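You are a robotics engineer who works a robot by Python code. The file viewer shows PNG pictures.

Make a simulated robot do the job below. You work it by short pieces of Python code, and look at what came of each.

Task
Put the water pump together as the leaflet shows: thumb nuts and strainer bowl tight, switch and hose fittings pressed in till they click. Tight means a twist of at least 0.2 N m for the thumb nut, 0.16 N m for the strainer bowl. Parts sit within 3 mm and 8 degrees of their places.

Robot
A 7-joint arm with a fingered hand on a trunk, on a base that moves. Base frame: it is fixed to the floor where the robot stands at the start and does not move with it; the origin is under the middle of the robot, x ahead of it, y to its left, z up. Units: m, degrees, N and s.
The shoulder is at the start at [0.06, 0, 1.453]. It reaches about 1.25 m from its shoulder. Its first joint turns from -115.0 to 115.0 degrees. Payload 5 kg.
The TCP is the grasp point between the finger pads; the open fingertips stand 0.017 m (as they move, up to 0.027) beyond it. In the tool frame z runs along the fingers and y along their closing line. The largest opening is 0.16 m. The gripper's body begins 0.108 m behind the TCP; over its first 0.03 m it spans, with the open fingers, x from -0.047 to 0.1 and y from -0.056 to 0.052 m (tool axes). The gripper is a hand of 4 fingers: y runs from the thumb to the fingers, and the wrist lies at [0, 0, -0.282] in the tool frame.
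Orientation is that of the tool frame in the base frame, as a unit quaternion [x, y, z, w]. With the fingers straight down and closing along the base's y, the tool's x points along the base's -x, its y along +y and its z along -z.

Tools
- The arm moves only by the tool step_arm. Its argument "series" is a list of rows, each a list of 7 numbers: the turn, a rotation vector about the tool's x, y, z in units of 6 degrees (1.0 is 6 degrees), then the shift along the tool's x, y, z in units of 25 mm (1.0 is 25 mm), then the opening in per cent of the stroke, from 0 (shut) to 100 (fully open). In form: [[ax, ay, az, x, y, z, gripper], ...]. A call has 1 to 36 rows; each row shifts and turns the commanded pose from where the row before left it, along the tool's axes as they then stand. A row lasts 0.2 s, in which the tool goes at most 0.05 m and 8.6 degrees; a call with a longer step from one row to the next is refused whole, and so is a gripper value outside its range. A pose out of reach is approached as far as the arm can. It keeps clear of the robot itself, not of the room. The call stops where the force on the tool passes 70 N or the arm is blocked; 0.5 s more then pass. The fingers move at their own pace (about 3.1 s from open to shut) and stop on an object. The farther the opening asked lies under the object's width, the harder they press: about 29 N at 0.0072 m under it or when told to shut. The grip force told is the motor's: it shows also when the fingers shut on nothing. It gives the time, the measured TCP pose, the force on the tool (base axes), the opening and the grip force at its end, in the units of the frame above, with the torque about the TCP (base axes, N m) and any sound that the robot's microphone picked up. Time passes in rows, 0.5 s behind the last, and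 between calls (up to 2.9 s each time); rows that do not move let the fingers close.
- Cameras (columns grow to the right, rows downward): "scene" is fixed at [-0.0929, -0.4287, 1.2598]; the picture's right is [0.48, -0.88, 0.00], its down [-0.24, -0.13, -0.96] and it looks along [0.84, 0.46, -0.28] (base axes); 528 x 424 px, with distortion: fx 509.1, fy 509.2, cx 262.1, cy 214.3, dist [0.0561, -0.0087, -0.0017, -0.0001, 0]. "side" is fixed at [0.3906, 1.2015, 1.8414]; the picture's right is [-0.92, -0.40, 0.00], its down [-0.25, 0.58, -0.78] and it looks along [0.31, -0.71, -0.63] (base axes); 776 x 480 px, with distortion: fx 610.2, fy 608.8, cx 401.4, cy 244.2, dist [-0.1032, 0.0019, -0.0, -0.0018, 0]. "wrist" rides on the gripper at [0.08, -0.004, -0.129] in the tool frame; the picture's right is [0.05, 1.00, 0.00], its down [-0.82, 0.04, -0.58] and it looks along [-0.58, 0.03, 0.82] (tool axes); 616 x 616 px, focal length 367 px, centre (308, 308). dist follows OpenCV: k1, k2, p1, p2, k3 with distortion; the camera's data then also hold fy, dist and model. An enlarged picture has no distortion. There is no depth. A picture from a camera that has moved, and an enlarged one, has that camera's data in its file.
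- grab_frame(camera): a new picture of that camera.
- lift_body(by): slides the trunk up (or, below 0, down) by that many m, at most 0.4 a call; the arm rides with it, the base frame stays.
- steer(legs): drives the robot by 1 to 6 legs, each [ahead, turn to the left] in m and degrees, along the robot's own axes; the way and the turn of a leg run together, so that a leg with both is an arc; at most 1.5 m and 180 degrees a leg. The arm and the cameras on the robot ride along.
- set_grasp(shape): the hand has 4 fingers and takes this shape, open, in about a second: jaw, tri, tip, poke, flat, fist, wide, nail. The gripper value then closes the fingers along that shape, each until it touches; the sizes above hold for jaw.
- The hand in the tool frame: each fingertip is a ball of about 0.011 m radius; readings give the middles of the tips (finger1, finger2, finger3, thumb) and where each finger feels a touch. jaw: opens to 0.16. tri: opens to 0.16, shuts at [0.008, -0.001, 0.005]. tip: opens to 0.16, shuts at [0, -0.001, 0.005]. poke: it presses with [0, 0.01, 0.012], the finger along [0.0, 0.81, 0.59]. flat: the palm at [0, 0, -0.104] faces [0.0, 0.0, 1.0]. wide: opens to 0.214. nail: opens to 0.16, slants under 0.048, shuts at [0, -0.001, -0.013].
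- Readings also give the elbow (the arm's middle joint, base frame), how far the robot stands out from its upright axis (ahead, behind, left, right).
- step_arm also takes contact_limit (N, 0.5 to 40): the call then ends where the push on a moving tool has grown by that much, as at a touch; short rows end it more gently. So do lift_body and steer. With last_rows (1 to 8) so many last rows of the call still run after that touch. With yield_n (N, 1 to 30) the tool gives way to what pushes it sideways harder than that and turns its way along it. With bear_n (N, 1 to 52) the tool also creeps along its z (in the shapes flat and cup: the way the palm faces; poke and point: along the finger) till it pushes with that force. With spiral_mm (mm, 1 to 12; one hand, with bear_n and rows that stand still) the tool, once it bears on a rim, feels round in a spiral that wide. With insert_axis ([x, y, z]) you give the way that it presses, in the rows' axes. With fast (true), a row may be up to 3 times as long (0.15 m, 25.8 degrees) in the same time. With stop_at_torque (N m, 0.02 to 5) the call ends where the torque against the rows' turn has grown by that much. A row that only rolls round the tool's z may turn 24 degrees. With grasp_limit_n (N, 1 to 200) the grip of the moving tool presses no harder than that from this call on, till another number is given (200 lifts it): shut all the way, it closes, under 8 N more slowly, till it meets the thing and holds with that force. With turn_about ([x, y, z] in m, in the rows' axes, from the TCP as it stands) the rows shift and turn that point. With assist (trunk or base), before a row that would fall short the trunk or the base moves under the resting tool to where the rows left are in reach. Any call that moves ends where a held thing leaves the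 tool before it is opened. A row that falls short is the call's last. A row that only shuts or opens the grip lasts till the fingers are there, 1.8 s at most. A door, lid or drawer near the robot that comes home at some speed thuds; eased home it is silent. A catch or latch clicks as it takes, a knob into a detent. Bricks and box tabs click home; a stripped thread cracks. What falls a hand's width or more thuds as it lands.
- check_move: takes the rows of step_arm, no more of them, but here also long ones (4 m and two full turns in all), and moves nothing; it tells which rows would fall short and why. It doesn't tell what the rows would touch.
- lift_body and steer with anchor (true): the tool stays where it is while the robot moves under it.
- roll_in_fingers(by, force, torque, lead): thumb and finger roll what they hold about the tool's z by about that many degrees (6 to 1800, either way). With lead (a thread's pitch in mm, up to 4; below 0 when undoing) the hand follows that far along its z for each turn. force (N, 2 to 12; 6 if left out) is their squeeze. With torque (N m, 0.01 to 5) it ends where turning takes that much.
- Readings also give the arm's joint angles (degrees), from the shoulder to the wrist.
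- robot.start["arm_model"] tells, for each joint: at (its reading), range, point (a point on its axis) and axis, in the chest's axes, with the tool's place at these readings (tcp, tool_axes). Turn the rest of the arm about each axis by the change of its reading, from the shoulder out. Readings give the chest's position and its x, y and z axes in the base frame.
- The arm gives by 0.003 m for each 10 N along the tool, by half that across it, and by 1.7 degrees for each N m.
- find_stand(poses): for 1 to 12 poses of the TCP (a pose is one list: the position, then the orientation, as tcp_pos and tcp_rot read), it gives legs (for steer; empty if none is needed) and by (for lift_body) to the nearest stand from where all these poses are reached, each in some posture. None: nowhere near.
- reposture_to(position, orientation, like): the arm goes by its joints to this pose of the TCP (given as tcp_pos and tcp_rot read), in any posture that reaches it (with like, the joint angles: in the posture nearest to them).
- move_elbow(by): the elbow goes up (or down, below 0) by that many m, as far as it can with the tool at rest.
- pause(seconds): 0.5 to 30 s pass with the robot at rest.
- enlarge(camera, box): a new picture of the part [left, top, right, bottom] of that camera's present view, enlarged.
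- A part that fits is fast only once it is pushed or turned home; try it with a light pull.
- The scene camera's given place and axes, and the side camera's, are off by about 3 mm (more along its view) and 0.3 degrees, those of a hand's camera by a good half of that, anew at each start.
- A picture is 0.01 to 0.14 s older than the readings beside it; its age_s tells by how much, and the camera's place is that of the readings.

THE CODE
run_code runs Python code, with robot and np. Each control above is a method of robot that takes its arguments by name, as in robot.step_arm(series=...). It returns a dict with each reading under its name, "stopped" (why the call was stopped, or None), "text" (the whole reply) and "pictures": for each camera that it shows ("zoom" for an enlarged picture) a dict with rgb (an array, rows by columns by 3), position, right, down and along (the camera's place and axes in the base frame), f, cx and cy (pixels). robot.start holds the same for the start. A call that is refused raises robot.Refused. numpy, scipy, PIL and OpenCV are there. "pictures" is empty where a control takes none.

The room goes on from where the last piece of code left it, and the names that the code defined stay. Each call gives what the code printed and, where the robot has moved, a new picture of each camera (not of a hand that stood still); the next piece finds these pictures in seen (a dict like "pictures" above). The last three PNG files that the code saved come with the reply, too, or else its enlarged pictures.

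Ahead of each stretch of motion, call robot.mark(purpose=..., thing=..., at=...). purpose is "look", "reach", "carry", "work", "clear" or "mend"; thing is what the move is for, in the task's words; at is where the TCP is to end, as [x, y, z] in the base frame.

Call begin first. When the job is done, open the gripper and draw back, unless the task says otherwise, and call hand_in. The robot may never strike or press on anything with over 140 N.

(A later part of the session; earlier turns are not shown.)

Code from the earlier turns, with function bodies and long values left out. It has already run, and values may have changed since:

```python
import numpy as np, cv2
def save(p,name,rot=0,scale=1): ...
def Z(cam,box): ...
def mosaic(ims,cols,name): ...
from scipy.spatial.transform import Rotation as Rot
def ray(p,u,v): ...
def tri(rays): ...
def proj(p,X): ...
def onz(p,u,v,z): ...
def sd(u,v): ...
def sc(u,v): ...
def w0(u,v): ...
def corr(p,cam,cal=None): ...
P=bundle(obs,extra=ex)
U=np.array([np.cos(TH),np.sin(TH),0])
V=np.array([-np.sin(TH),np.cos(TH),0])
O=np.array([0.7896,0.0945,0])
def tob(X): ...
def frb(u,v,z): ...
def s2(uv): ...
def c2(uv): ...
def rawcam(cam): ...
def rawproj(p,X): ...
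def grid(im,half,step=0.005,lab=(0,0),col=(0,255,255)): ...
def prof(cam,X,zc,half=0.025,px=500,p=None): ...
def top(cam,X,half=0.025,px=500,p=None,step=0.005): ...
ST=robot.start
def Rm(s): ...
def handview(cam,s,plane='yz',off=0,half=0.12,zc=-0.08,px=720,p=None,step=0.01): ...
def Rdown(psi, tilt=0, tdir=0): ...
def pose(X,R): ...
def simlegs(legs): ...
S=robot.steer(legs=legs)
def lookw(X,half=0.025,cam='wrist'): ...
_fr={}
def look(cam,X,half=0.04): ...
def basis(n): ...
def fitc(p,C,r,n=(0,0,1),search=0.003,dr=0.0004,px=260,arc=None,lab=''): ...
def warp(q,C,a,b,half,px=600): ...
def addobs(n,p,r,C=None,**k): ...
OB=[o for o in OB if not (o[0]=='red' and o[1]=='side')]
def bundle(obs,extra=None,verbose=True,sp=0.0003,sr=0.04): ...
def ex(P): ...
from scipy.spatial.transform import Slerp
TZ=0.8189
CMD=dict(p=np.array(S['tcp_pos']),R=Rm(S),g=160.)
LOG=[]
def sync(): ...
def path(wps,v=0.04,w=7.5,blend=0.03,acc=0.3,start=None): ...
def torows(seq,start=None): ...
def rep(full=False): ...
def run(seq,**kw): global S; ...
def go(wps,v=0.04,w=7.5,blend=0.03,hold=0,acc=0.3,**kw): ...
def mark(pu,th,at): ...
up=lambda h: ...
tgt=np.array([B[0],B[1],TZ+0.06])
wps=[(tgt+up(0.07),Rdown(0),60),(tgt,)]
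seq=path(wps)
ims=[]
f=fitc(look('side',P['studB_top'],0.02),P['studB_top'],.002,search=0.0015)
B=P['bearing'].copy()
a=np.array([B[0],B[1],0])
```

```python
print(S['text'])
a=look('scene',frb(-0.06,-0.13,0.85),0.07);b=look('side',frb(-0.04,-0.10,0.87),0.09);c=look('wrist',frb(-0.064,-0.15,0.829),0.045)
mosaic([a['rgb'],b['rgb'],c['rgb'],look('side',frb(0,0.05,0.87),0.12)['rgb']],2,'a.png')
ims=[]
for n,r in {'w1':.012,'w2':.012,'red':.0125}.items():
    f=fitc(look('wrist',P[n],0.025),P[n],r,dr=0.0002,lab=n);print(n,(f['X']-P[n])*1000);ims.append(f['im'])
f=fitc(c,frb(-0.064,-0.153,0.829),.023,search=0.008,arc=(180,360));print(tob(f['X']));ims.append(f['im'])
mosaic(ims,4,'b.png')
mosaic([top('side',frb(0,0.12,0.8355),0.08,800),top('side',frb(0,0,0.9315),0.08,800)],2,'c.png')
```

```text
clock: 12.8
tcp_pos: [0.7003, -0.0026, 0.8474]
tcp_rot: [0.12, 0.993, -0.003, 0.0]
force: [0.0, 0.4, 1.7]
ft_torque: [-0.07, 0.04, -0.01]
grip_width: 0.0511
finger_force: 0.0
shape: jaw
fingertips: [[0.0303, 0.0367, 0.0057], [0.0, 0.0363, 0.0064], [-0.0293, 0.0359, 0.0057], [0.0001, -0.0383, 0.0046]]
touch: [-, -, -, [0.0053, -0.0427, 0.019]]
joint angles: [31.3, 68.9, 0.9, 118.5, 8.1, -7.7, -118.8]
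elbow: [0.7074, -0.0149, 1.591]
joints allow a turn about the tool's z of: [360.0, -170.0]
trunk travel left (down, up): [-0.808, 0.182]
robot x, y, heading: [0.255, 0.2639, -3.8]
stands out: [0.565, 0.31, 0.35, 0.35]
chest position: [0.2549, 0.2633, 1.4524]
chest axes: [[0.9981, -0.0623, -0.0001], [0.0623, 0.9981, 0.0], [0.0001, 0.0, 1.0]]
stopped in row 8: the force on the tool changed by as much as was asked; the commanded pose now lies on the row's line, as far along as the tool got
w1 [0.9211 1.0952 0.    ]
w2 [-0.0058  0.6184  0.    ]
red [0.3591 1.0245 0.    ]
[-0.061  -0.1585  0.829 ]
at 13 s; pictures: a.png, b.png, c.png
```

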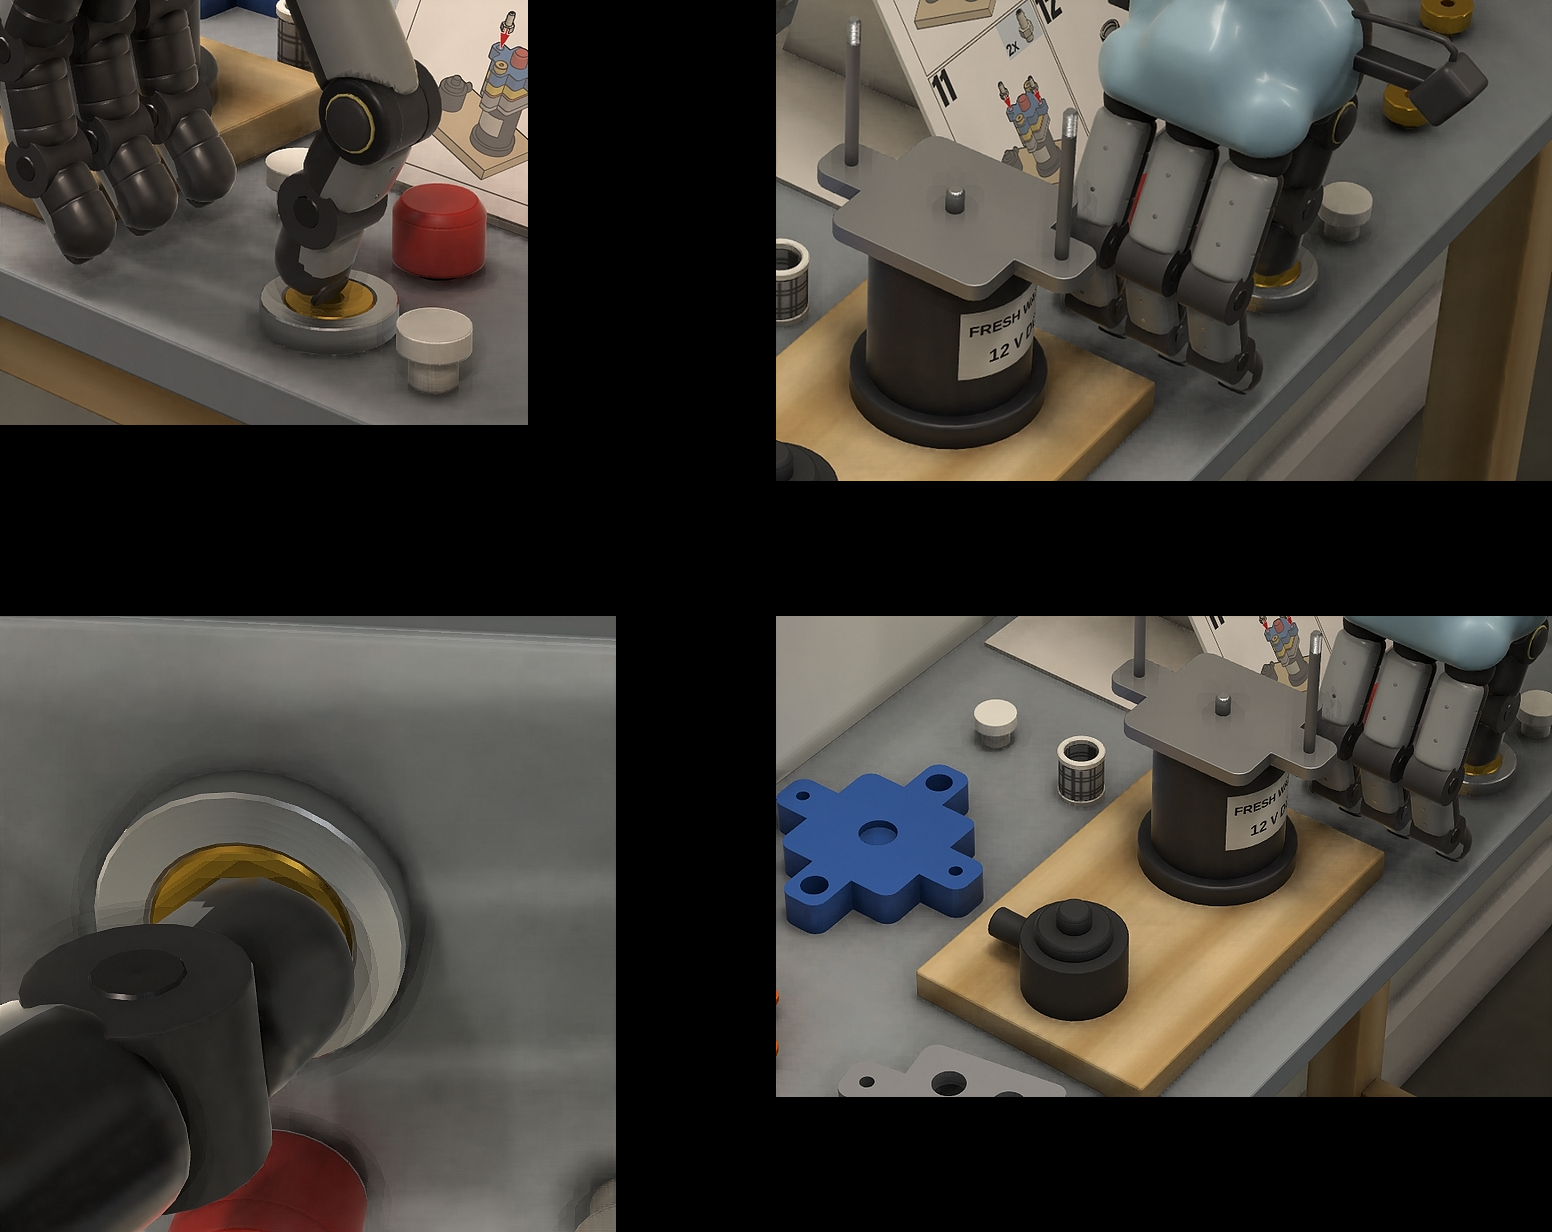

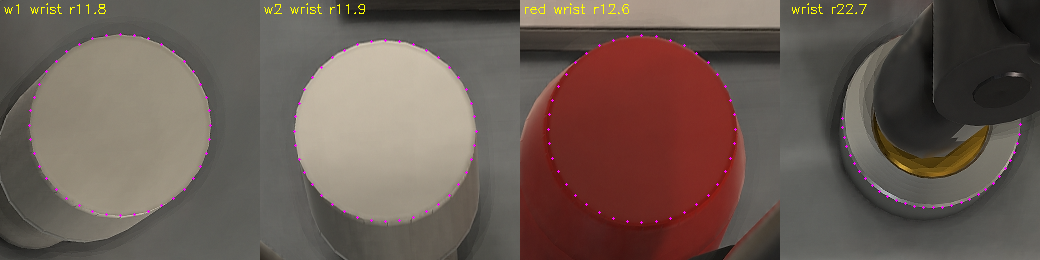

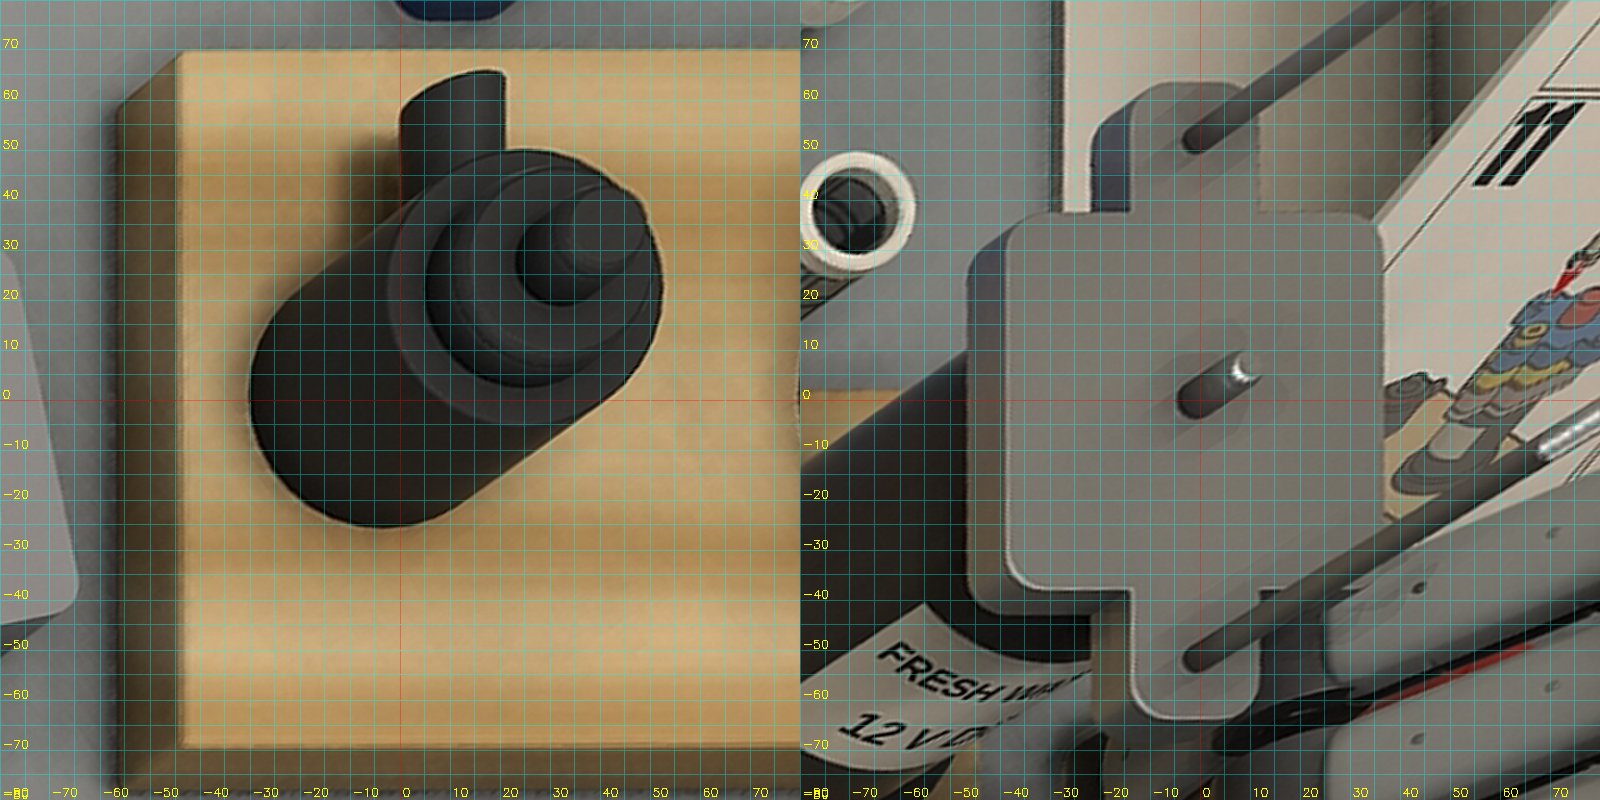

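```python
wp=corr(robot.grab_frame(camera='wrist')['pictures']['wrist'],'wrist')
def intool(X,s=None):
    s=s or S;return Rm(s).T@(np.array(X)-s['tcp_pos'])
def wtool(u,v,x,p=None):
    o,d=ray(p or wp,u,v);o=intool(o);d=Rm(S).T@d;return (o+d*(x-o[0])/d[0])*1000
for w,(a,b,c,d) in {160:((607,275),(574,221),(48,342),(62,274)),59:((581,270),(480,211),(51,340),(166,278)),51:((573,268),(471,209),(52,338),(176,278))}.items():
    print(w,wtool(*a,.042),wtool(*b,.041),wtool(*c,.016),wtool(*d,.013))
q=corr(a_:=look('scene',frb(-0.06,-0.13,0.85),0.07),'scene')
for uv,wv in [((349,122),(52,338)),((305,211),(176,278)),((24,166),(471,209))]:
    x,e=tri([ray(q,*uv),ray(wp,*wv)]);print(intool(x)*1000,e)
print(intool(wp['position'])*1000)
mosaic([handview('wrist',S,'yz',0.0,half=0.08,zc=-0.04,p=robot.grab_frame(camera='wrist')['pictures']['wrist']),handview('wrist',S,'yz',0.03,half=0.08,zc=-0.04,p=robot.grab_frame(camera='wrist')['pictures']['wrist'])],2,'a.png')
```

```text
160 [ 42.      67.6972 -56.4757] [ 41.      82.6491 -19.808 ] [ 16.     -66.8606 -57.9742] [ 13.     -84.7785 -19.7506]
59 [ 42.      62.7145 -54.6036] [ 41.      54.3915 -15.0774] [ 16.     -66.5572 -57.1662] [ 13.     -49.4094 -19.348 ]
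51 [ 42.      61.2909 -53.7804] [ 41.      51.9759 -13.6198] [ 16.    -66.743 -56.377] [ 13.     -46.0399 -19.0533]
[ 15.4748 -67.2877 -55.6421] [np.float64(0.09915661863440117), np.float64(0.09915661863451397)]
[ 12.2294 -46.5177 -18.0194] [np.float64(0.12694302483883407), np.float64(0.1269430248387485)]
[ 41.5307  51.7293 -14.6059] [np.float64(0.2921611782646329), np.float64(0.29216117826455906)]
[  81.0892   -3.5191 -129.7291]
at 13 s; pictures: a.png
```

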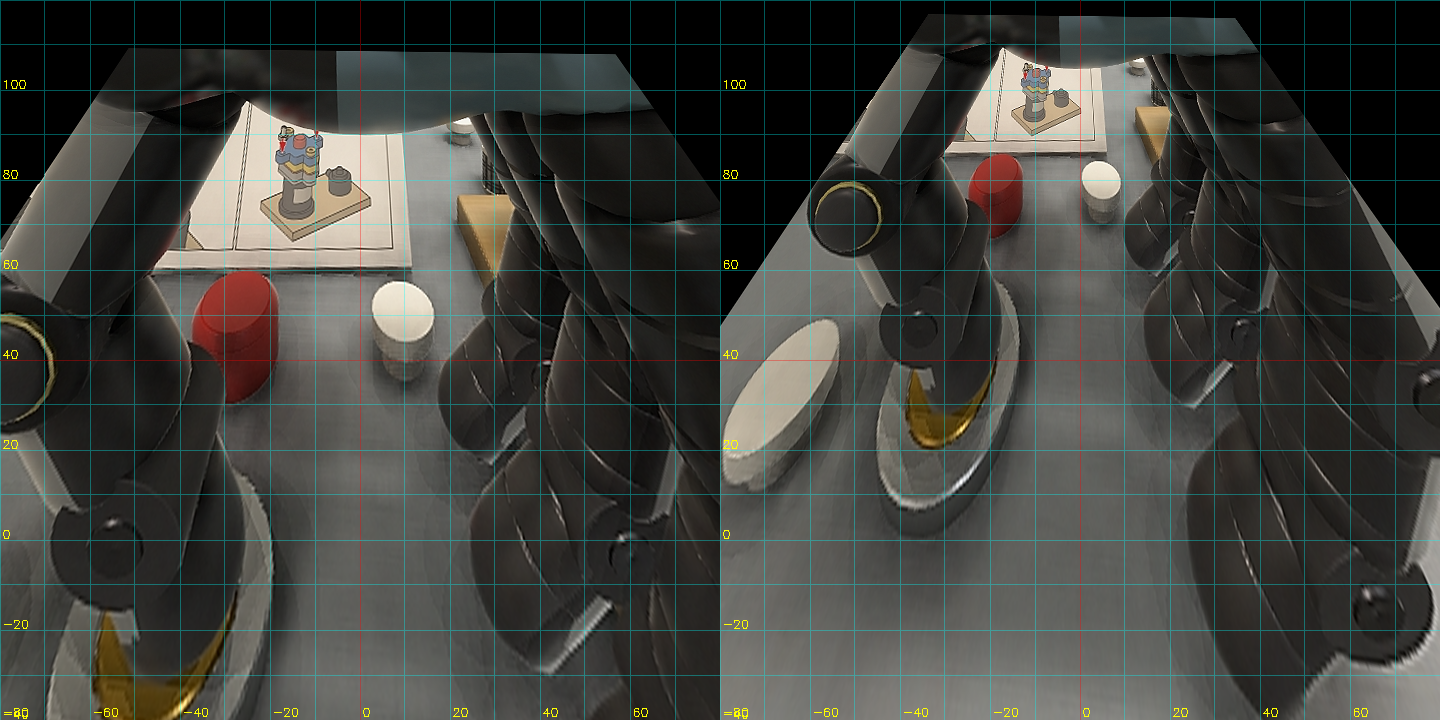

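```python
TZ=0.8197
P['bearing']=frb(-0.0613,-0.1590,0.8291)
WS=[0,24,51,59,100,160]
FK=np.array([[49,-48],[55,-51],[61.3,-53.8],[63,-54.6],[67,-56],[68,-56.5]]);FJ=np.array([[31,-11],[41,-12],[52,-14],[54.4,-15],[68,-17.5],[83,-19.5]])
TK=np.array([[-60,-53],[-64,-55],[-67,-56.5],[-67,-57],[-68,-58],[-67,-58]]);TJ=np.array([[-26,-18],[-35,-18.5],[-46.5,-18.5],[-49.4,-19],[-64,-19.5],[-85,-20]])
def ip(T,w): return np.array([np.interp(w,WS,T[:,k]) for k in range(2)])
def chain(x,pts,rs,name):
    out=[]
    for i in range(len(pts)-1):
        for t in np.linspace(0,1,7): p=np.array(pts[i])*(1-t)+np.array(pts[i+1])*t;out.append((x,p[0],p[1],rs[i]*(1-t)+rs[i+1]*t,name+str(i)))
    return out
EXT=[(34,-108),(80,-68),(108,-40),(124,-22)]
def handspheres(w,shape='jaw'):
    out=[]
    for x,nm in ((30,'f1_'),(0,'f2_'),(-30,'f3_')):
        if shape=='jaw' or x==0 or (shape=='tri' and x==30): out+=chain(x,[(34,-108),ip(FK,w),ip(FJ,w),(w/2+10.2,5.8)],[13,15,12,10.2],nm)
        else: out+=chain(x,EXT,[13,14,12,10.5],nm)
    out+=chain(0,[(-40,-105),ip(TK,w),ip(TJ,w),(-w/2-12.4,4.2)],[15,16,13.5,12.4],'th_')
    for x in(-30,0,30):
        for y in(-37,0,33):
            for z in(-125,-150): out.append((x,y,z,20,'palm'))
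    for z in(-128,-148): out.append((-55,0,z,12,'box'))
    out+=[(85,-4,-140,18,'cam'),(65,-4,-145,12,'cam')]
    for z,r in((-190,32),(-220,42),(-260,50),(-290,55),(-330,50)): out.append((0,0,z,r,'wrist'))
    return np.array([o[:4] for o in out])/1000,[o[4] for o in out]
def cyl(c,r,z0,z1):
    def f(X):
        a=np.hypot(X[:,0]-c[0],X[:,1]-c[1])-r;b=np.maximum(z0-X[:,2],X[:,2]-z1)
        return np.hypot(np.maximum(a,0),np.maximum(b,0))+np.minimum(np.maximum(a,b),0)
    return f
def box(c,h,R=np.eye(3)):
    def f(X):
        q=np.abs((X-c)@R)-h;return np.linalg.norm(np.maximum(q,0),axis=1)+np.minimum(q.max(1),0)
    return f
def plate(c,yaw,z0,z1,four=False):
    R=Rot.from_euler('z',yaw,degrees=True).as_matrix();C=np.array([c[0],c[1],(z0+z1)/2]);h=(z1-z0)/2
    fs=[box(C,np.array([.038,.038,h]),R),box(C,np.array([.064,.013,h]),R)]+([box(C,np.array([.013,.066,h]),R)] if four else [])
    return lambda X:np.min([f(X) for f in fs],0)
def yawof(A,B): d=tob(B)-tob(A);return np.degrees(np.arctan2(d[1],d[0]))
for n,a,b in(('grey','grA','grB'),('yellow','yA','yB'),('orange','orA','orB'),('blue','blueA','blueB')):
    P[n]=(P[a]+P[b])/2;print(n,tob(P[n]),yawof(P[a],P[b]))
SCN={}
for n,r in dict(w1=.012,w2=.012,w3=.012,w4=.012,brown=.012,g1=.0115,g2=.0115,g3=.0115,g4=.0115,nut1=.0128,nut2=.0128,red=.016,fit1=.012,fit2=.012,screen=.013,bowl=.026,bearing=.023).items():
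    SCN[n]=cyl(tob(P[n]),r,TZ,P[n][2])
for n,a,b in(('grey','grA','grB'),('yellow','yA','yB'),('orange','orA','orB'),('blue','blueA','blueB')):
    SCN[n]=plate(tob(P[n]),yawof(P[a],P[b]),TZ,P[n][2],n=='blue')
SCN['board']=box(np.array([0,.054,TZ+.008]),np.array([.07,.1095,.008]))
SCN['motor']=cyl((0,0),.034,TZ,.924);SCN['foot']=cyl((0,0),.041,TZ,.848);SCN['flange']=plate((0,0),0,.9235,.9317)
SCN['studA']=cyl((-.052,0),.003,.93,1.0035);SCN['studB']=cyl((.052,0),.003,.93,1.0035)
SCN['strbody']=cyl((0,.1245),.027,TZ,.869);SCN['strport']=box(np.array([.035,.1245,.857]),np.array([.015,.008,.008]))
an=np.arctan2(.148,.262);Rl=Rot.from_euler('y',an).as_matrix()
SCN['leaflet']=box(np.array([.109+.002,-.298,.953]),np.array([.003,.211,.152]),Rl)
SCN['wall']=lambda X:0.238-X[:,0]
SCN['lightsw']=box(np.array([.235,.5,1.191]),np.array([.014,.044,.044]))
SCN['tray']=box(np.array([-.01,.47,TZ+.011]),np.array([.085,.068,.011]))
Mb=np.stack([U,V,[0,0,1]],1)
def clear(p,R,w,shape='jaw',skip=(),n=4,pr=True):
    sp,nm=handspheres(w,shape);X=((sp[:,:3]@R.T+p)-O)@Mb;out=[]
    for k,f in SCN.items():
        if k in skip: continue
        d=f(X)-sp[:,3];i=d.argmin();out.append((round(float(d[i])*1000,1),k,nm[i]))
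    out.sort();return out[:n]
def clearpath(seq,shape='jaw',skip=(),n=3):
    best={}
    prev=(CMD['p'],CMD['R'],CMD['g'])
    for i,s in enumerate(seq):
        for q in ((.5*(prev[0]+s[0]),s[1],s[2]),s):
            for d,k,nm in clear(*q,shape,skip,n=6):
                if k not in best or d<best[k][0]: best[k]=(d,k,nm,i)
        prev=s
    return sorted(best.values())[:n]
g=np.array([*P['bearing'][:2],TZ+.018])
for y in(0,15,25,35,45): print(y,clear(g,Rdown(y),56,skip=['bearing']))
```

```text
grey [-0.0144  0.2309  0.8397] 11.37955934941842
yellow [-0.0119  0.3396  0.8367] -2.947251416075702
orange [0.1522 0.2511 0.8352] -3.740476683009352
blue [0.1508 0.0963 0.8398] 0.5700913972984838
0 [(-11.3, 'w1', 'th_2'), (8.4, 'w2', 'f3_2'), (21.9, 'red', 'f3_2'), (40.7, 'board', 'f3_1')]
15 [(-1.6, 'w1', 'th_2'), (19.1, 'w2', 'f3_2'), (29.8, 'red', 'th_2'), (35.1, 'board', 'f3_1')]
25 [(5.9, 'w1', 'th_2'), (23.2, 'red', 'th_2'), (27.0, 'w2', 'f3_2'), (33.5, 'board', 'f3_1')]
35 [(13.3, 'w1', 'th_2'), (16.3, 'red', 'th_2'), (33.6, 'board', 'f3_1'), (34.8, 'w2', 'f3_2')]
45 [(8.8, 'red', 'th_2'), (20.2, 'w1', 'th_2'), (36.1, 'board', 'f3_1'), (43.1, 'w2', 'f3_2')]
at 13 s; pictures: none, as the robot has not moved
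```

```python
import inspect
_path=path
def path(wps,v=0.04,w=7.5,blend=0.03,acc=0.3,start=None):
    seq=_path(wps,v,w,blend,acc,start)
    g0=(start or CMD)['g'];gs=[g0]
    for wp_ in wps: gs.append(gs[-1] if len(wp_)<3 or wp_[2] is None else wp_[2])
    tg=[g for i,g in enumerate(gs) if i==0 or abs(g-gs[i-1])>1e-6];out=[];k=0
    for p,R,g in seq:   # fingers get each new aim at once, not in small steps
        if k+1<len(tg) and abs(g-tg[k])>1e-6 and (k==0 and not out or True):
            lo,hi=sorted((tg[k-1],tg[k])) if k else (tg[0],tg[0])
            moving_in=k>0 and lo-1e-6<=g<=hi+1e-6 and abs(g-tg[k])<=abs(prev-tg[k])
            if not moving_in: k+=1
        out.append((p,R,float(tg[k])));prev=g
    out[-1]=(out[-1][0],out[-1][1],float(tg[-1]))
    return out
def hz(X,z): return np.array([X[0],X[1],z])
sync();CMD['g']=52
B=P['bearing']
wps=[(CMD['p']+up(0.014)-V*0.004,None,None),(hz(B,TZ+.042),Rdown(35),57),(hz(B,TZ+.032),)]
seq=path(wps,blend=0.008);print(len(seq),[s[2] for s in seq],clearpath(seq))
mark('mend','bearing',hz(B,TZ+.018))
go(wps,blend=0.008)
f=fitc(look('wrist',B,0.025),B,.0144,dr=0.0002);print(tob(f['X']),intool(f['X'])*1000);save(f['im'],'a.png')
```

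```text
9 [52.0, 57.0, 57.0, 57.0, 57.0, 57.0, 57.0, 57.0, 57.0] [(5.7, 'bearing', 'th_2', 0), (6.4, 'flange', 'f3_0', 1), (13.3, 'w2', 'f3_2', 0)]
t 15.1 tcp [ -61.6 -157.2  853. ] err [-0.3  1.8  1.3] [ 0.1   0.05 -0.07] F [-0.1, -0.4, -0.2] M [0.03, 0.02, -0.06] w 0.0565 ff 0.0 stop None
    fingertips: [[0.0293, 0.039, 0.0059], [-0.0005, 0.0393, 0.0062], [-0.0295, 0.0389, 0.0054], [0.0001, -0.0414, 0.005]]
    joint angles: [34.1, 68.4, -1.2, 116.3, -14.0, -4.8, -135.5]
    joints allow a turn about the tool's z of: [360.0, -130.0]
[-0.0605 -0.1575  0.8291] [-0.7356 -0.9523 23.8985]
at 15 s; pictures: scene, wrist, side, a.png
```

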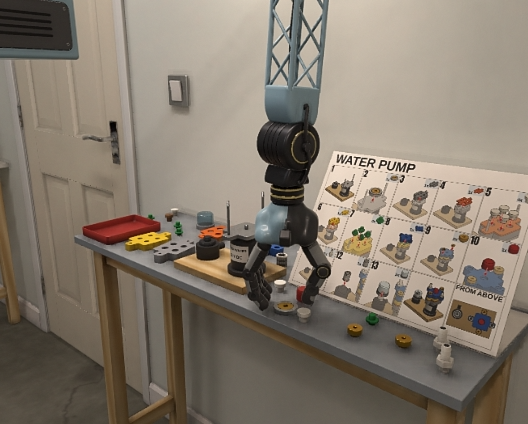

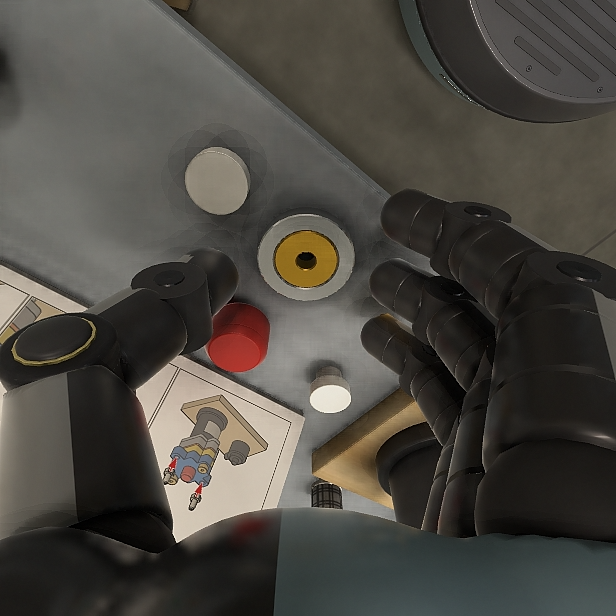

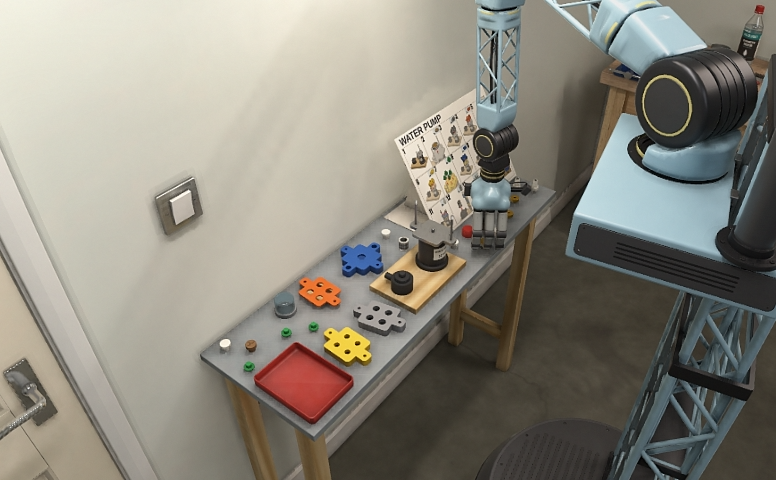

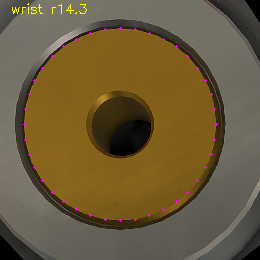

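```python
P['bearing']=f['X'];B=P['bearing'];sync()
mark('reach','bearing',hz(B,TZ+.019))
go([(hz(B,TZ+.026),Rdown(35)),(hz(B,TZ+.017),)],v=[.004,.002],blend=0.002,contact_limit=2.5)
f=fitc(look('wrist',B,0.025),B,.0144,dr=0.0002);print(tob(f['X']),intool(f['X'])*1000)
```

```text
t 17.0 tcp [ -60.3 -159.3  839.3] err [ 0.2 -1.7  2.6] [ 0.1   0.05 -0.18] F [-0.5, 0.1, 1.1] M [0.05, 0.02, 0.02] w 0.0564 ff 0.1 stop stopped in row 7: the force on the tool changed by as much as was asked; the commanded pose now lies on the row's line, as far along as the tool got
    fingertips: [[0.0293, 0.039, 0.0059], [-0.0005, 0.0393, 0.0062], [-0.0295, 0.0389, 0.0054], [0.0001, -0.0414, 0.005]]
    touch: [[0.0283, 0.0389, 0.0192], [0.0006, 0.0393, 0.0188], -, -]
    joint angles: [34.1, 70.0, -1.3, 115.0, -14.3, -5.1, -135.2]
    joints allow a turn about the tool's z of: [360.0, -130.0]
    stopped in row 7: the force on the tool changed by as much as was asked; the commanded pose now lies on the row's line, as far along as the tool got
[-0.0605 -0.1594  0.8291] [ 0.25    0.0218 10.2   ]
at 17 s; pictures: scene, wrist, side, 209_zoom.png
```

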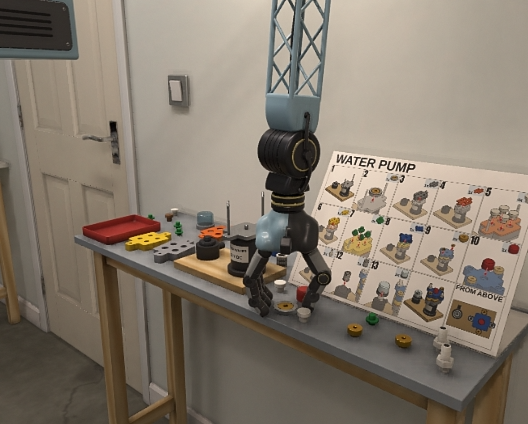

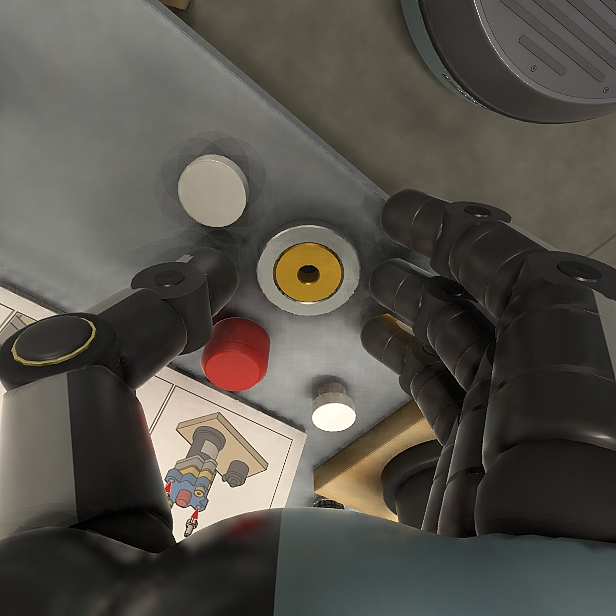

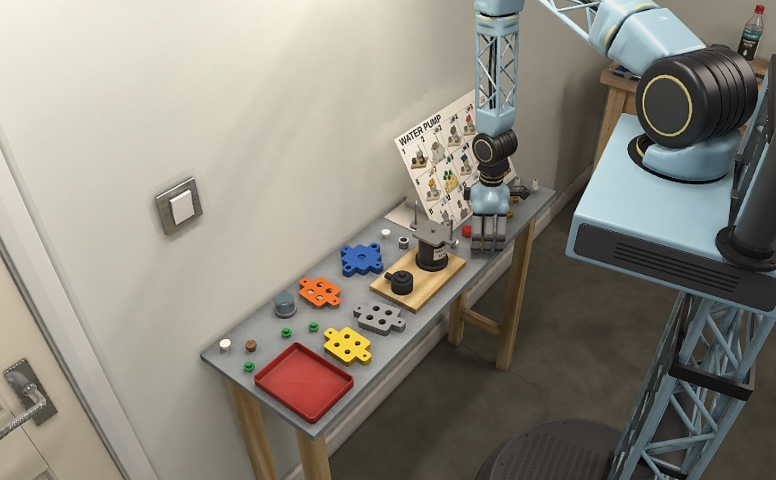

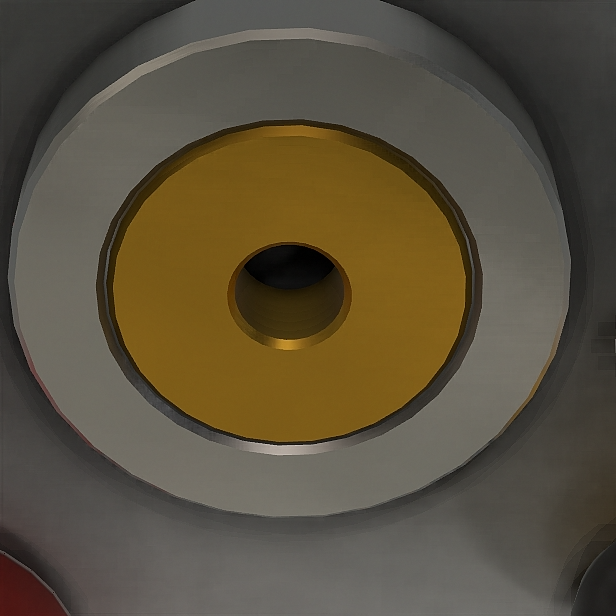

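```python
sync()
def grip(w,lim=None,n=1,**kw):
    if lim: kw['grasp_limit_n']=lim
    return run([(CMD['p'],CMD['R'],w)]*n,**kw)
grip(36,12,n=2)
f=fitc(look('wrist',B,0.03),B,.0144,dr=0.0002,search=0.004);print(tob(f['X']),intool(f['X'])*1000)
print(intool(f['p']['position'])*1000)
save(look('scene',B,0.05),'a.png')
```

```text
t 18.2 tcp [ -59.4 -159.7  840.8] err [ 0.9 -0.4  1.5] [-0.06 -0.15 -0.  ] F [0.3, -0.5, 2.1] M [-0.08, -0.02, 0.0] w 0.0391 ff 4.7 stop None
    mean force: [-0.14, 0.0, 1.01]
    fingertips: [[0.0296, 0.027, 0.0055], [-0.0003, 0.0315, 0.0064], [-0.0296, 0.0278, 0.0046], [0.0003, -0.0292, 0.0032]]
    touch: [-, [0.0022, 0.0254, 0.0115], -, [0.0, -0.0212, 0.0106]]
    joint angles: [34.0, 69.9, -1.3, 115.1, -14.3, -5.2, -135.1]
    joints allow a turn about the tool's z of: [360.0, -130.0]
[-0.0609 -0.1602  0.8291] [ 1.6315  0.4657 11.6966]
[  81.4971   -4.3226 -127.2588]
at 18 s; pictures: scene, wrist, side, a.png
```

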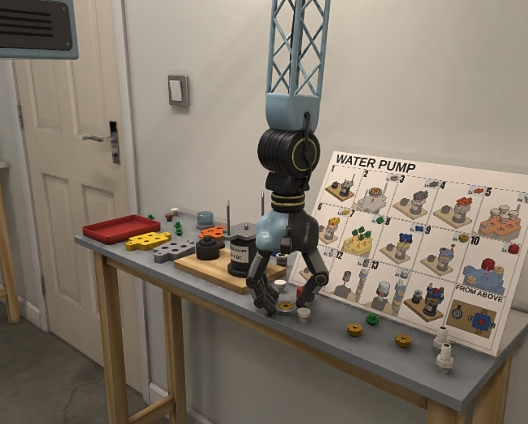

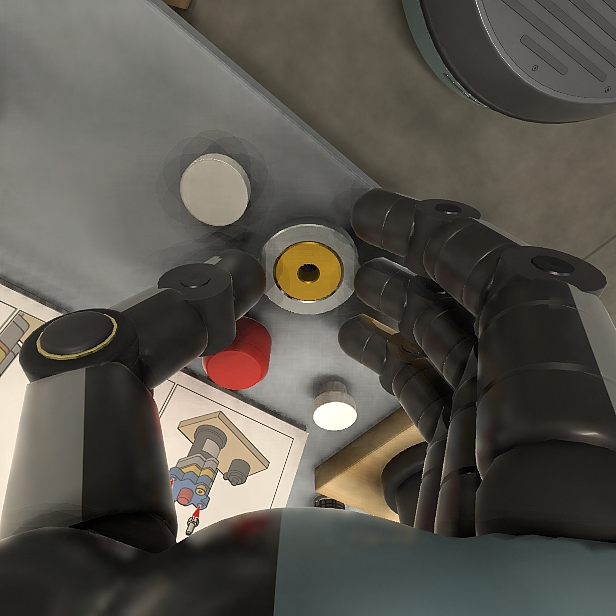

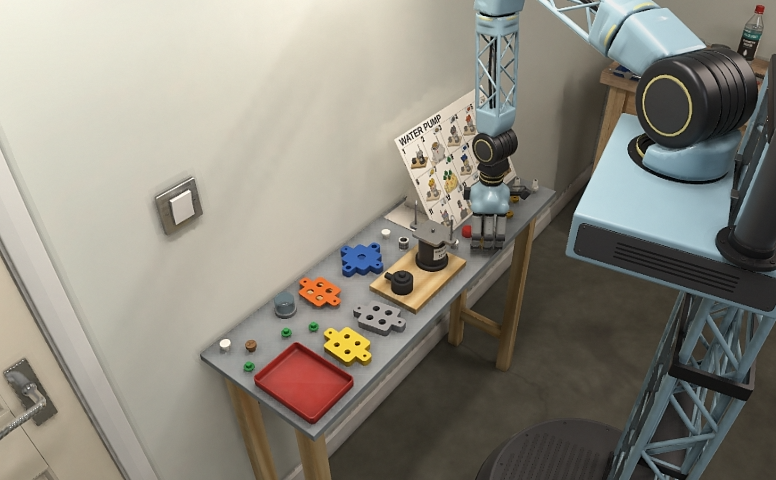

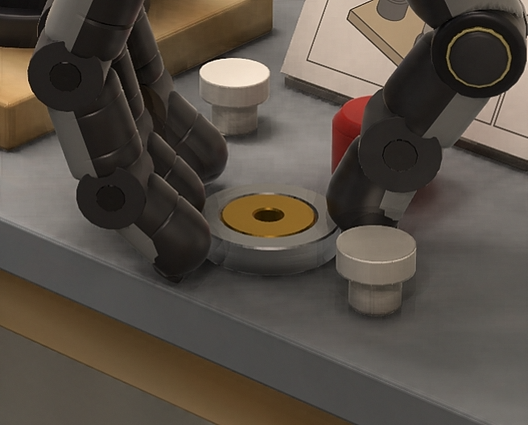

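```python
r=robot.grab_frame(camera='wrist');print(r['text'],list(r.keys()))
print(list(S['pictures'].keys()))
def camtool(p,s):
    R=Rm(s);M=np.stack([p['right'],p['down'],p['along']],1)
    return R.T@(np.array(p['position'])-s['tcp_pos'])*1000,np.degrees(Rot.from_matrix(R.T@M).as_rotvec())
print(camtool(ST['pictures']['wrist'],ST))
print(camtool(r['pictures']['wrist'],S),r['pictures']['wrist']['position'])
print(camtool(seen['wrist'],S),seen['wrist']['position'])
if 'wrist' in S['pictures']: print(camtool(S['pictures']['wrist'],S))
print(S['tcp_rot'],type(S['tcp_pos']))
for k,p in _fr.items():
    if k[0]=='wrist':
        s=[l for l in LOG if l['clock']==k[1]]
        if s: print(k,camtool(p,s[0]))
s=[l for l in LOG if l['clock']==10.6][0];p=[o[2] for o in OB if o[2]['t']==10.6][0];print(camtool(p,s))
```

```text
taken ['stopped', 'text', 'taken', 'pictures']
[]
(array([  79.6428,   -3.8428, -128.6675]), array([-27.9422, -26.7039,  84.1312]))
(array([  81.4971,   -4.3226, -127.2588]), array([-28.1486, -26.7145,  84.066 ])) [ 0.62   -0.0806  0.9679]
(array([  81.4971,   -4.3226, -127.2588]), array([-28.1486, -26.7145,  84.066 ])) [ 0.62   -0.0806  0.9679]
[-0.185, 0.983, 0.0, 0.001] <class 'list'>
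('wrist', 12.8) (array([  80.4186,   -3.7332, -129.138 ]), array([-28.1833, -26.707 ,  84.0027]))
('wrist', 15.1) (array([  80.3113,   -4.4112, -128.2388]), array([-28.1107, -26.8054,  84.0262]))
('wrist', 17.0) (array([  80.3751,   -4.7562, -127.7393]), array([-28.175 , -26.7881,  83.9572]))
('wrist', 18.2) (array([  81.4971,   -4.3226, -127.2588]), array([-28.1486, -26.7145,  84.066 ]))
(array([  80.2009,   -3.8535, -130.3599]), array([-28.0634, -26.7376,  84.0818]))
at 18 s; pictures: none, as the robot has not moved
```

```python
HE=[camtool(ST['pictures']['wrist'],ST),camtool(p,s)]
for k,p_ in _fr.items():
    if k[0]=='wrist':
        s_=[l for l in LOG if l['clock']==k[1]]
        if s_: HE.append(camtool(p_,s_[0]))
def he():
    t=np.mean([h[0] for h in HE],0)/1000;M=Rot.from_rotvec(np.radians(np.mean([h[1] for h in HE],0))).as_matrix();return t,M
def repose(p,T,R):
    t,M=he();q=dict(p);q['position']=T+R@t;q['right'],q['down'],q['along']=(R@M).T;return q
mark('carry','bearing',hz(P['shaft'],0.95))
CMD['g']=33
go([(CMD['p']+up(0.012),)],v=0.003,grasp_limit_n=12)
save(look('scene',B,0.05),'a.png')
```

```text
t 19.5 tcp [ -58.9 -160.2  846.3] err [ 1.3 -0.9 -5. ] [-0.06 -0.15 -0.  ] F [-0.3, 0.4, -0.1] M [0.01, -0.01, 0.02] w 0.0322 ff 0.1 stop stopped in row 5: the held thing left the tool; the commanded pose is now the measured one
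    fingertips: [[0.0302, 0.0276, 0.0058], [0.001, 0.027, 0.0062], [-0.0301, 0.0271, 0.0077], [0.0003, -0.029, 0.0051]]
    joint angles: [34.1, 69.1, -1.2, 115.6, -14.6, -4.8, -134.9]
    joints allow a turn about the tool's z of: [360.0, -130.0]
    stopped in row 5: the held thing left the tool; the commanded pose is now the measured one
at 20 s; pictures: scene, wrist, side, a.png
```

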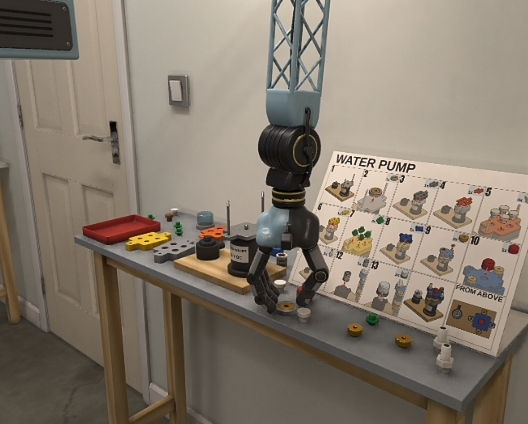

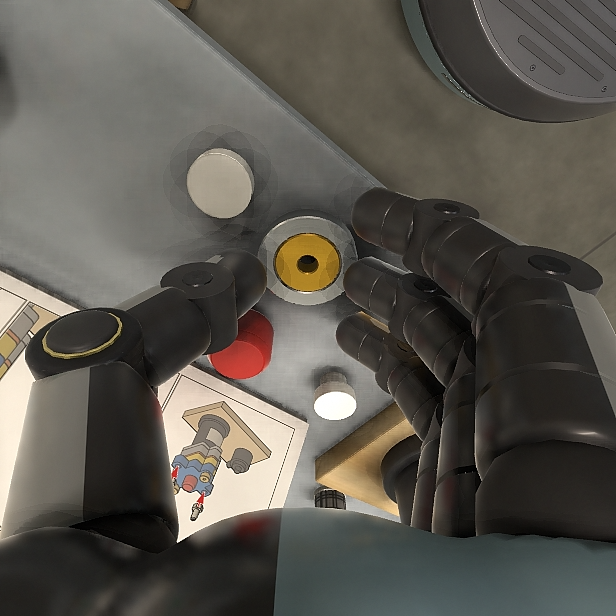

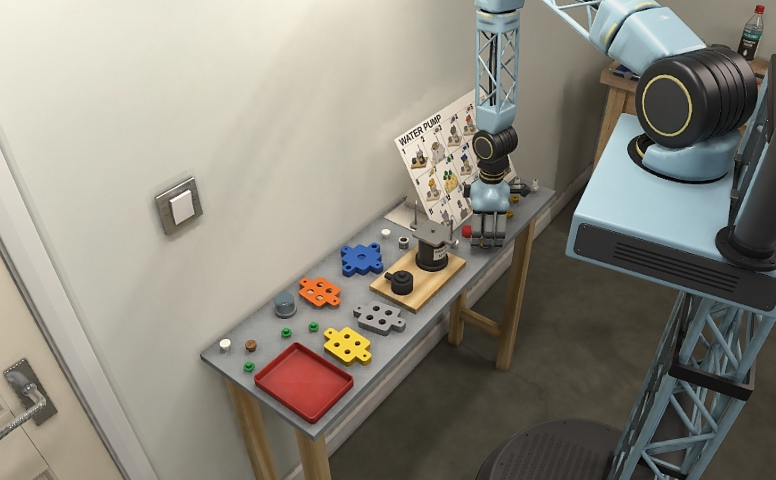

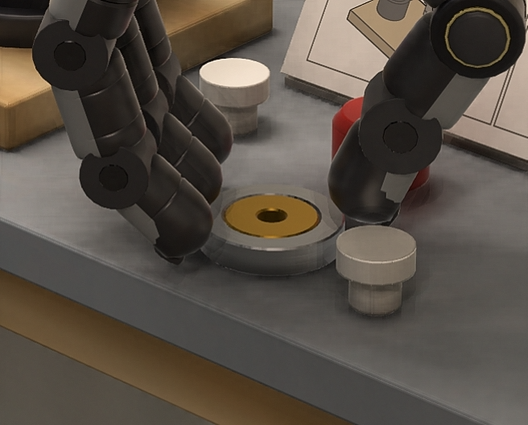

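```python
sync()
tg=hz(B,TZ+.055)
print(clear(tg,Rdown(35),160,'tip'))
mark('mend','bearing',tg)
go([(tg,Rdown(35))])
def shape(s):
    global S
    S=robot.set_grasp(shape=s);CMD['g']=160.;LOG.append({k:v for k,v in S.items() if k!='pictures'});rep()
shape('nail')
save(look('scene',CMD['p']+up(0.04),0.13),'a.png');save(look('side',CMD['p']+up(0.04),0.13),'b.png')
```

```text
[(40.3, 'flange', 'f3_1'), (47.2, 'leaflet', 'th_2'), (48.4, 'red', 'th_2'), (50.4, 'board', 'f2_2')]
t 20.6 tcp [ -60.8 -156.4  874.4] err [-0.3  1.1 -0.3] [ 0.05 -0.1  -0.18] F [-0.1, -0.8, -0.4] M [-0.02, 0.01, -0.01] w 0.0322 ff 0.1 stop None
    fingertips: [[0.0302, 0.0276, 0.0058], [0.001, 0.027, 0.0062], [-0.0301, 0.0271, 0.0077], [0.0003, -0.029, 0.0051]]
    joint angles: [34.1, 65.7, -1.1, 118.1, -15.1, -4.0, -134.3]
    joints allow a turn about the tool's z of: [360.0, -130.0]
t 21.5 tcp [ -60.7 -156.4  874.7] err [-0.2  1.2  0. ] [ 0.05 -0.1  -0.18] F [0.1, -0.9, -0.9] M [-0.01, 0.01, -0.02] w 0.1592 ff 0.1 stop None
    fingertips: [[0.0301, 0.1213, -0.0123], [-0.0002, 0.0879, 0.0074], [-0.03, 0.1177, -0.009], [0.0009, -0.0892, 0.007]]
    joint angles: [34.1, 65.7, -1.0, 118.1, -15.1, -3.9, -134.3]
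at 21 s; pictures: scene, wrist, side, a.png, b.png
```

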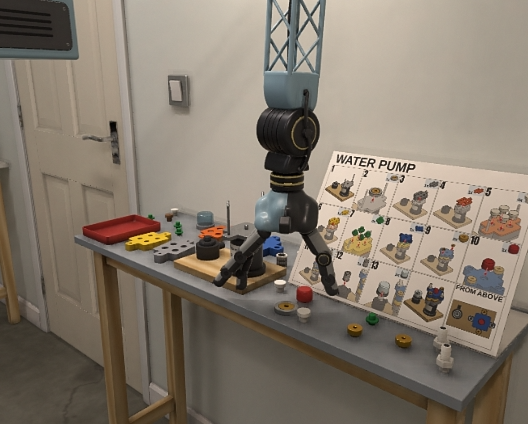

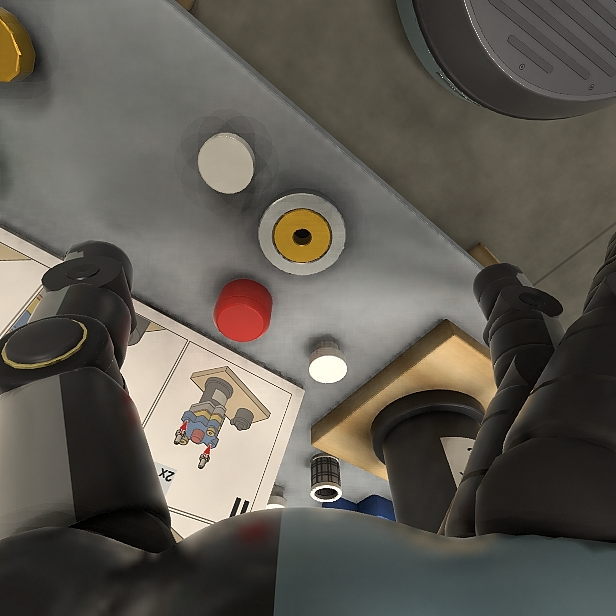

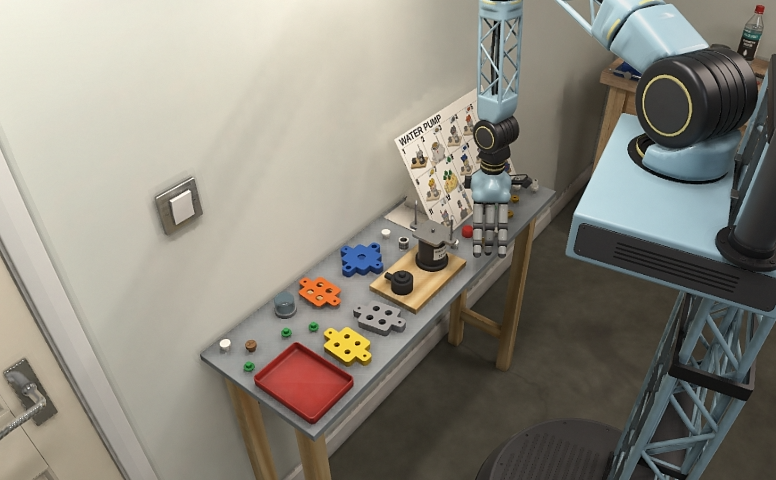

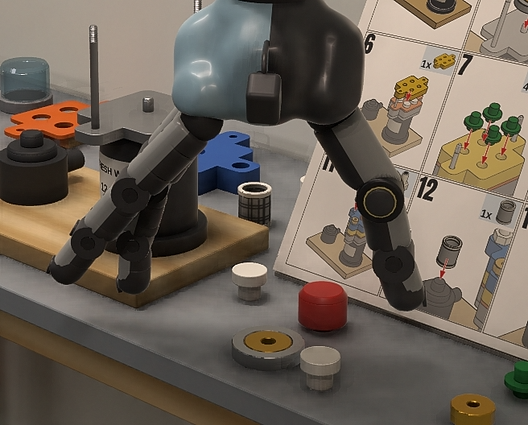

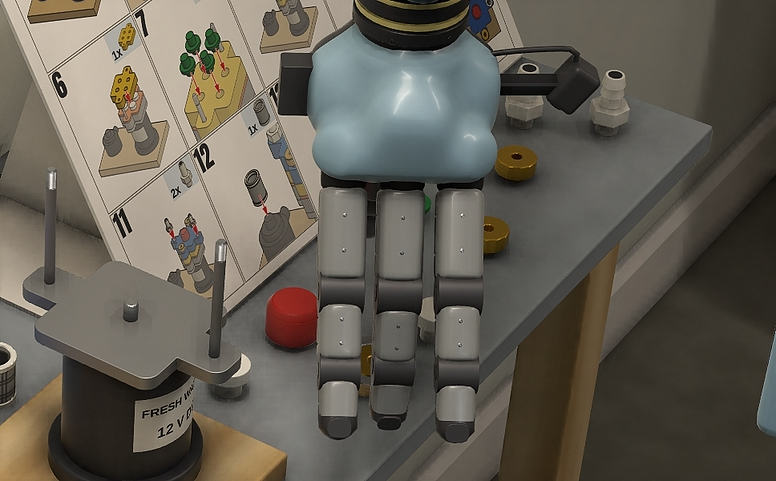

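```python
EXT=[(34,-108),(78,-62),(104,-32),(120,-11)]
def wlook(X,half=0.03,T=None,R=None):
    p=look('wrist',X,half);return repose(p,CMD['p'] if T is None else T,Rm(S) if R is None else R)
def hetrack():
    p=robot.grab_frame(camera='wrist')['pictures']['wrist'];HE.append(camtool(p,S));return p
hetrack()
f=fitc(wlook(B),B,.0144,dr=0.0002);print(tob(f['X']))
B=f['X']
mark('mend','bearing',hz(B,TZ+.01))
go([(hz(B,TZ+.042),None,52)])
hetrack()
f=fitc(wlook(B),B,.0144,dr=0.0002);print(tob(f['X']))
save(look('scene',CMD['p']+up(0.02),0.08),'a.png')
mosaic([handview('scene',S,'yz',0.0,half=0.08,zc=-0.03),handview('wrist',S,'yz',0.0,half=0.08,zc=-0.03,p=robot.grab_frame(camera='wrist')['pictures']['wrist'])],2,'b.png')
```

```text
[-0.0599 -0.1607  0.8291]
t 24.2 tcp [ -59.  -159.6  862.6] err [0.9 1.2 0.9] [ 0.05 -0.1  -0.18] F [0.0, 0.1, 1.0] M [-0.01, 0.02, 0.0] w 0.0525 ff 0.0 stop None
    fingertips: [[0.0298, 0.1255, -0.0152], [-0.0002, 0.0351, -0.0095], [-0.0306, 0.1209, -0.0115], [-0.0001, -0.0398, -0.007]]
    joint angles: [34.2, 67.2, -1.2, 116.9, -15.4, -4.3, -134.1]
    joints allow a turn about the tool's z of: [360.0, -130.0]
[-0.0603 -0.1615  0.8291]
at 24 s; pictures: scene, wrist, side, a.png, b.png
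```

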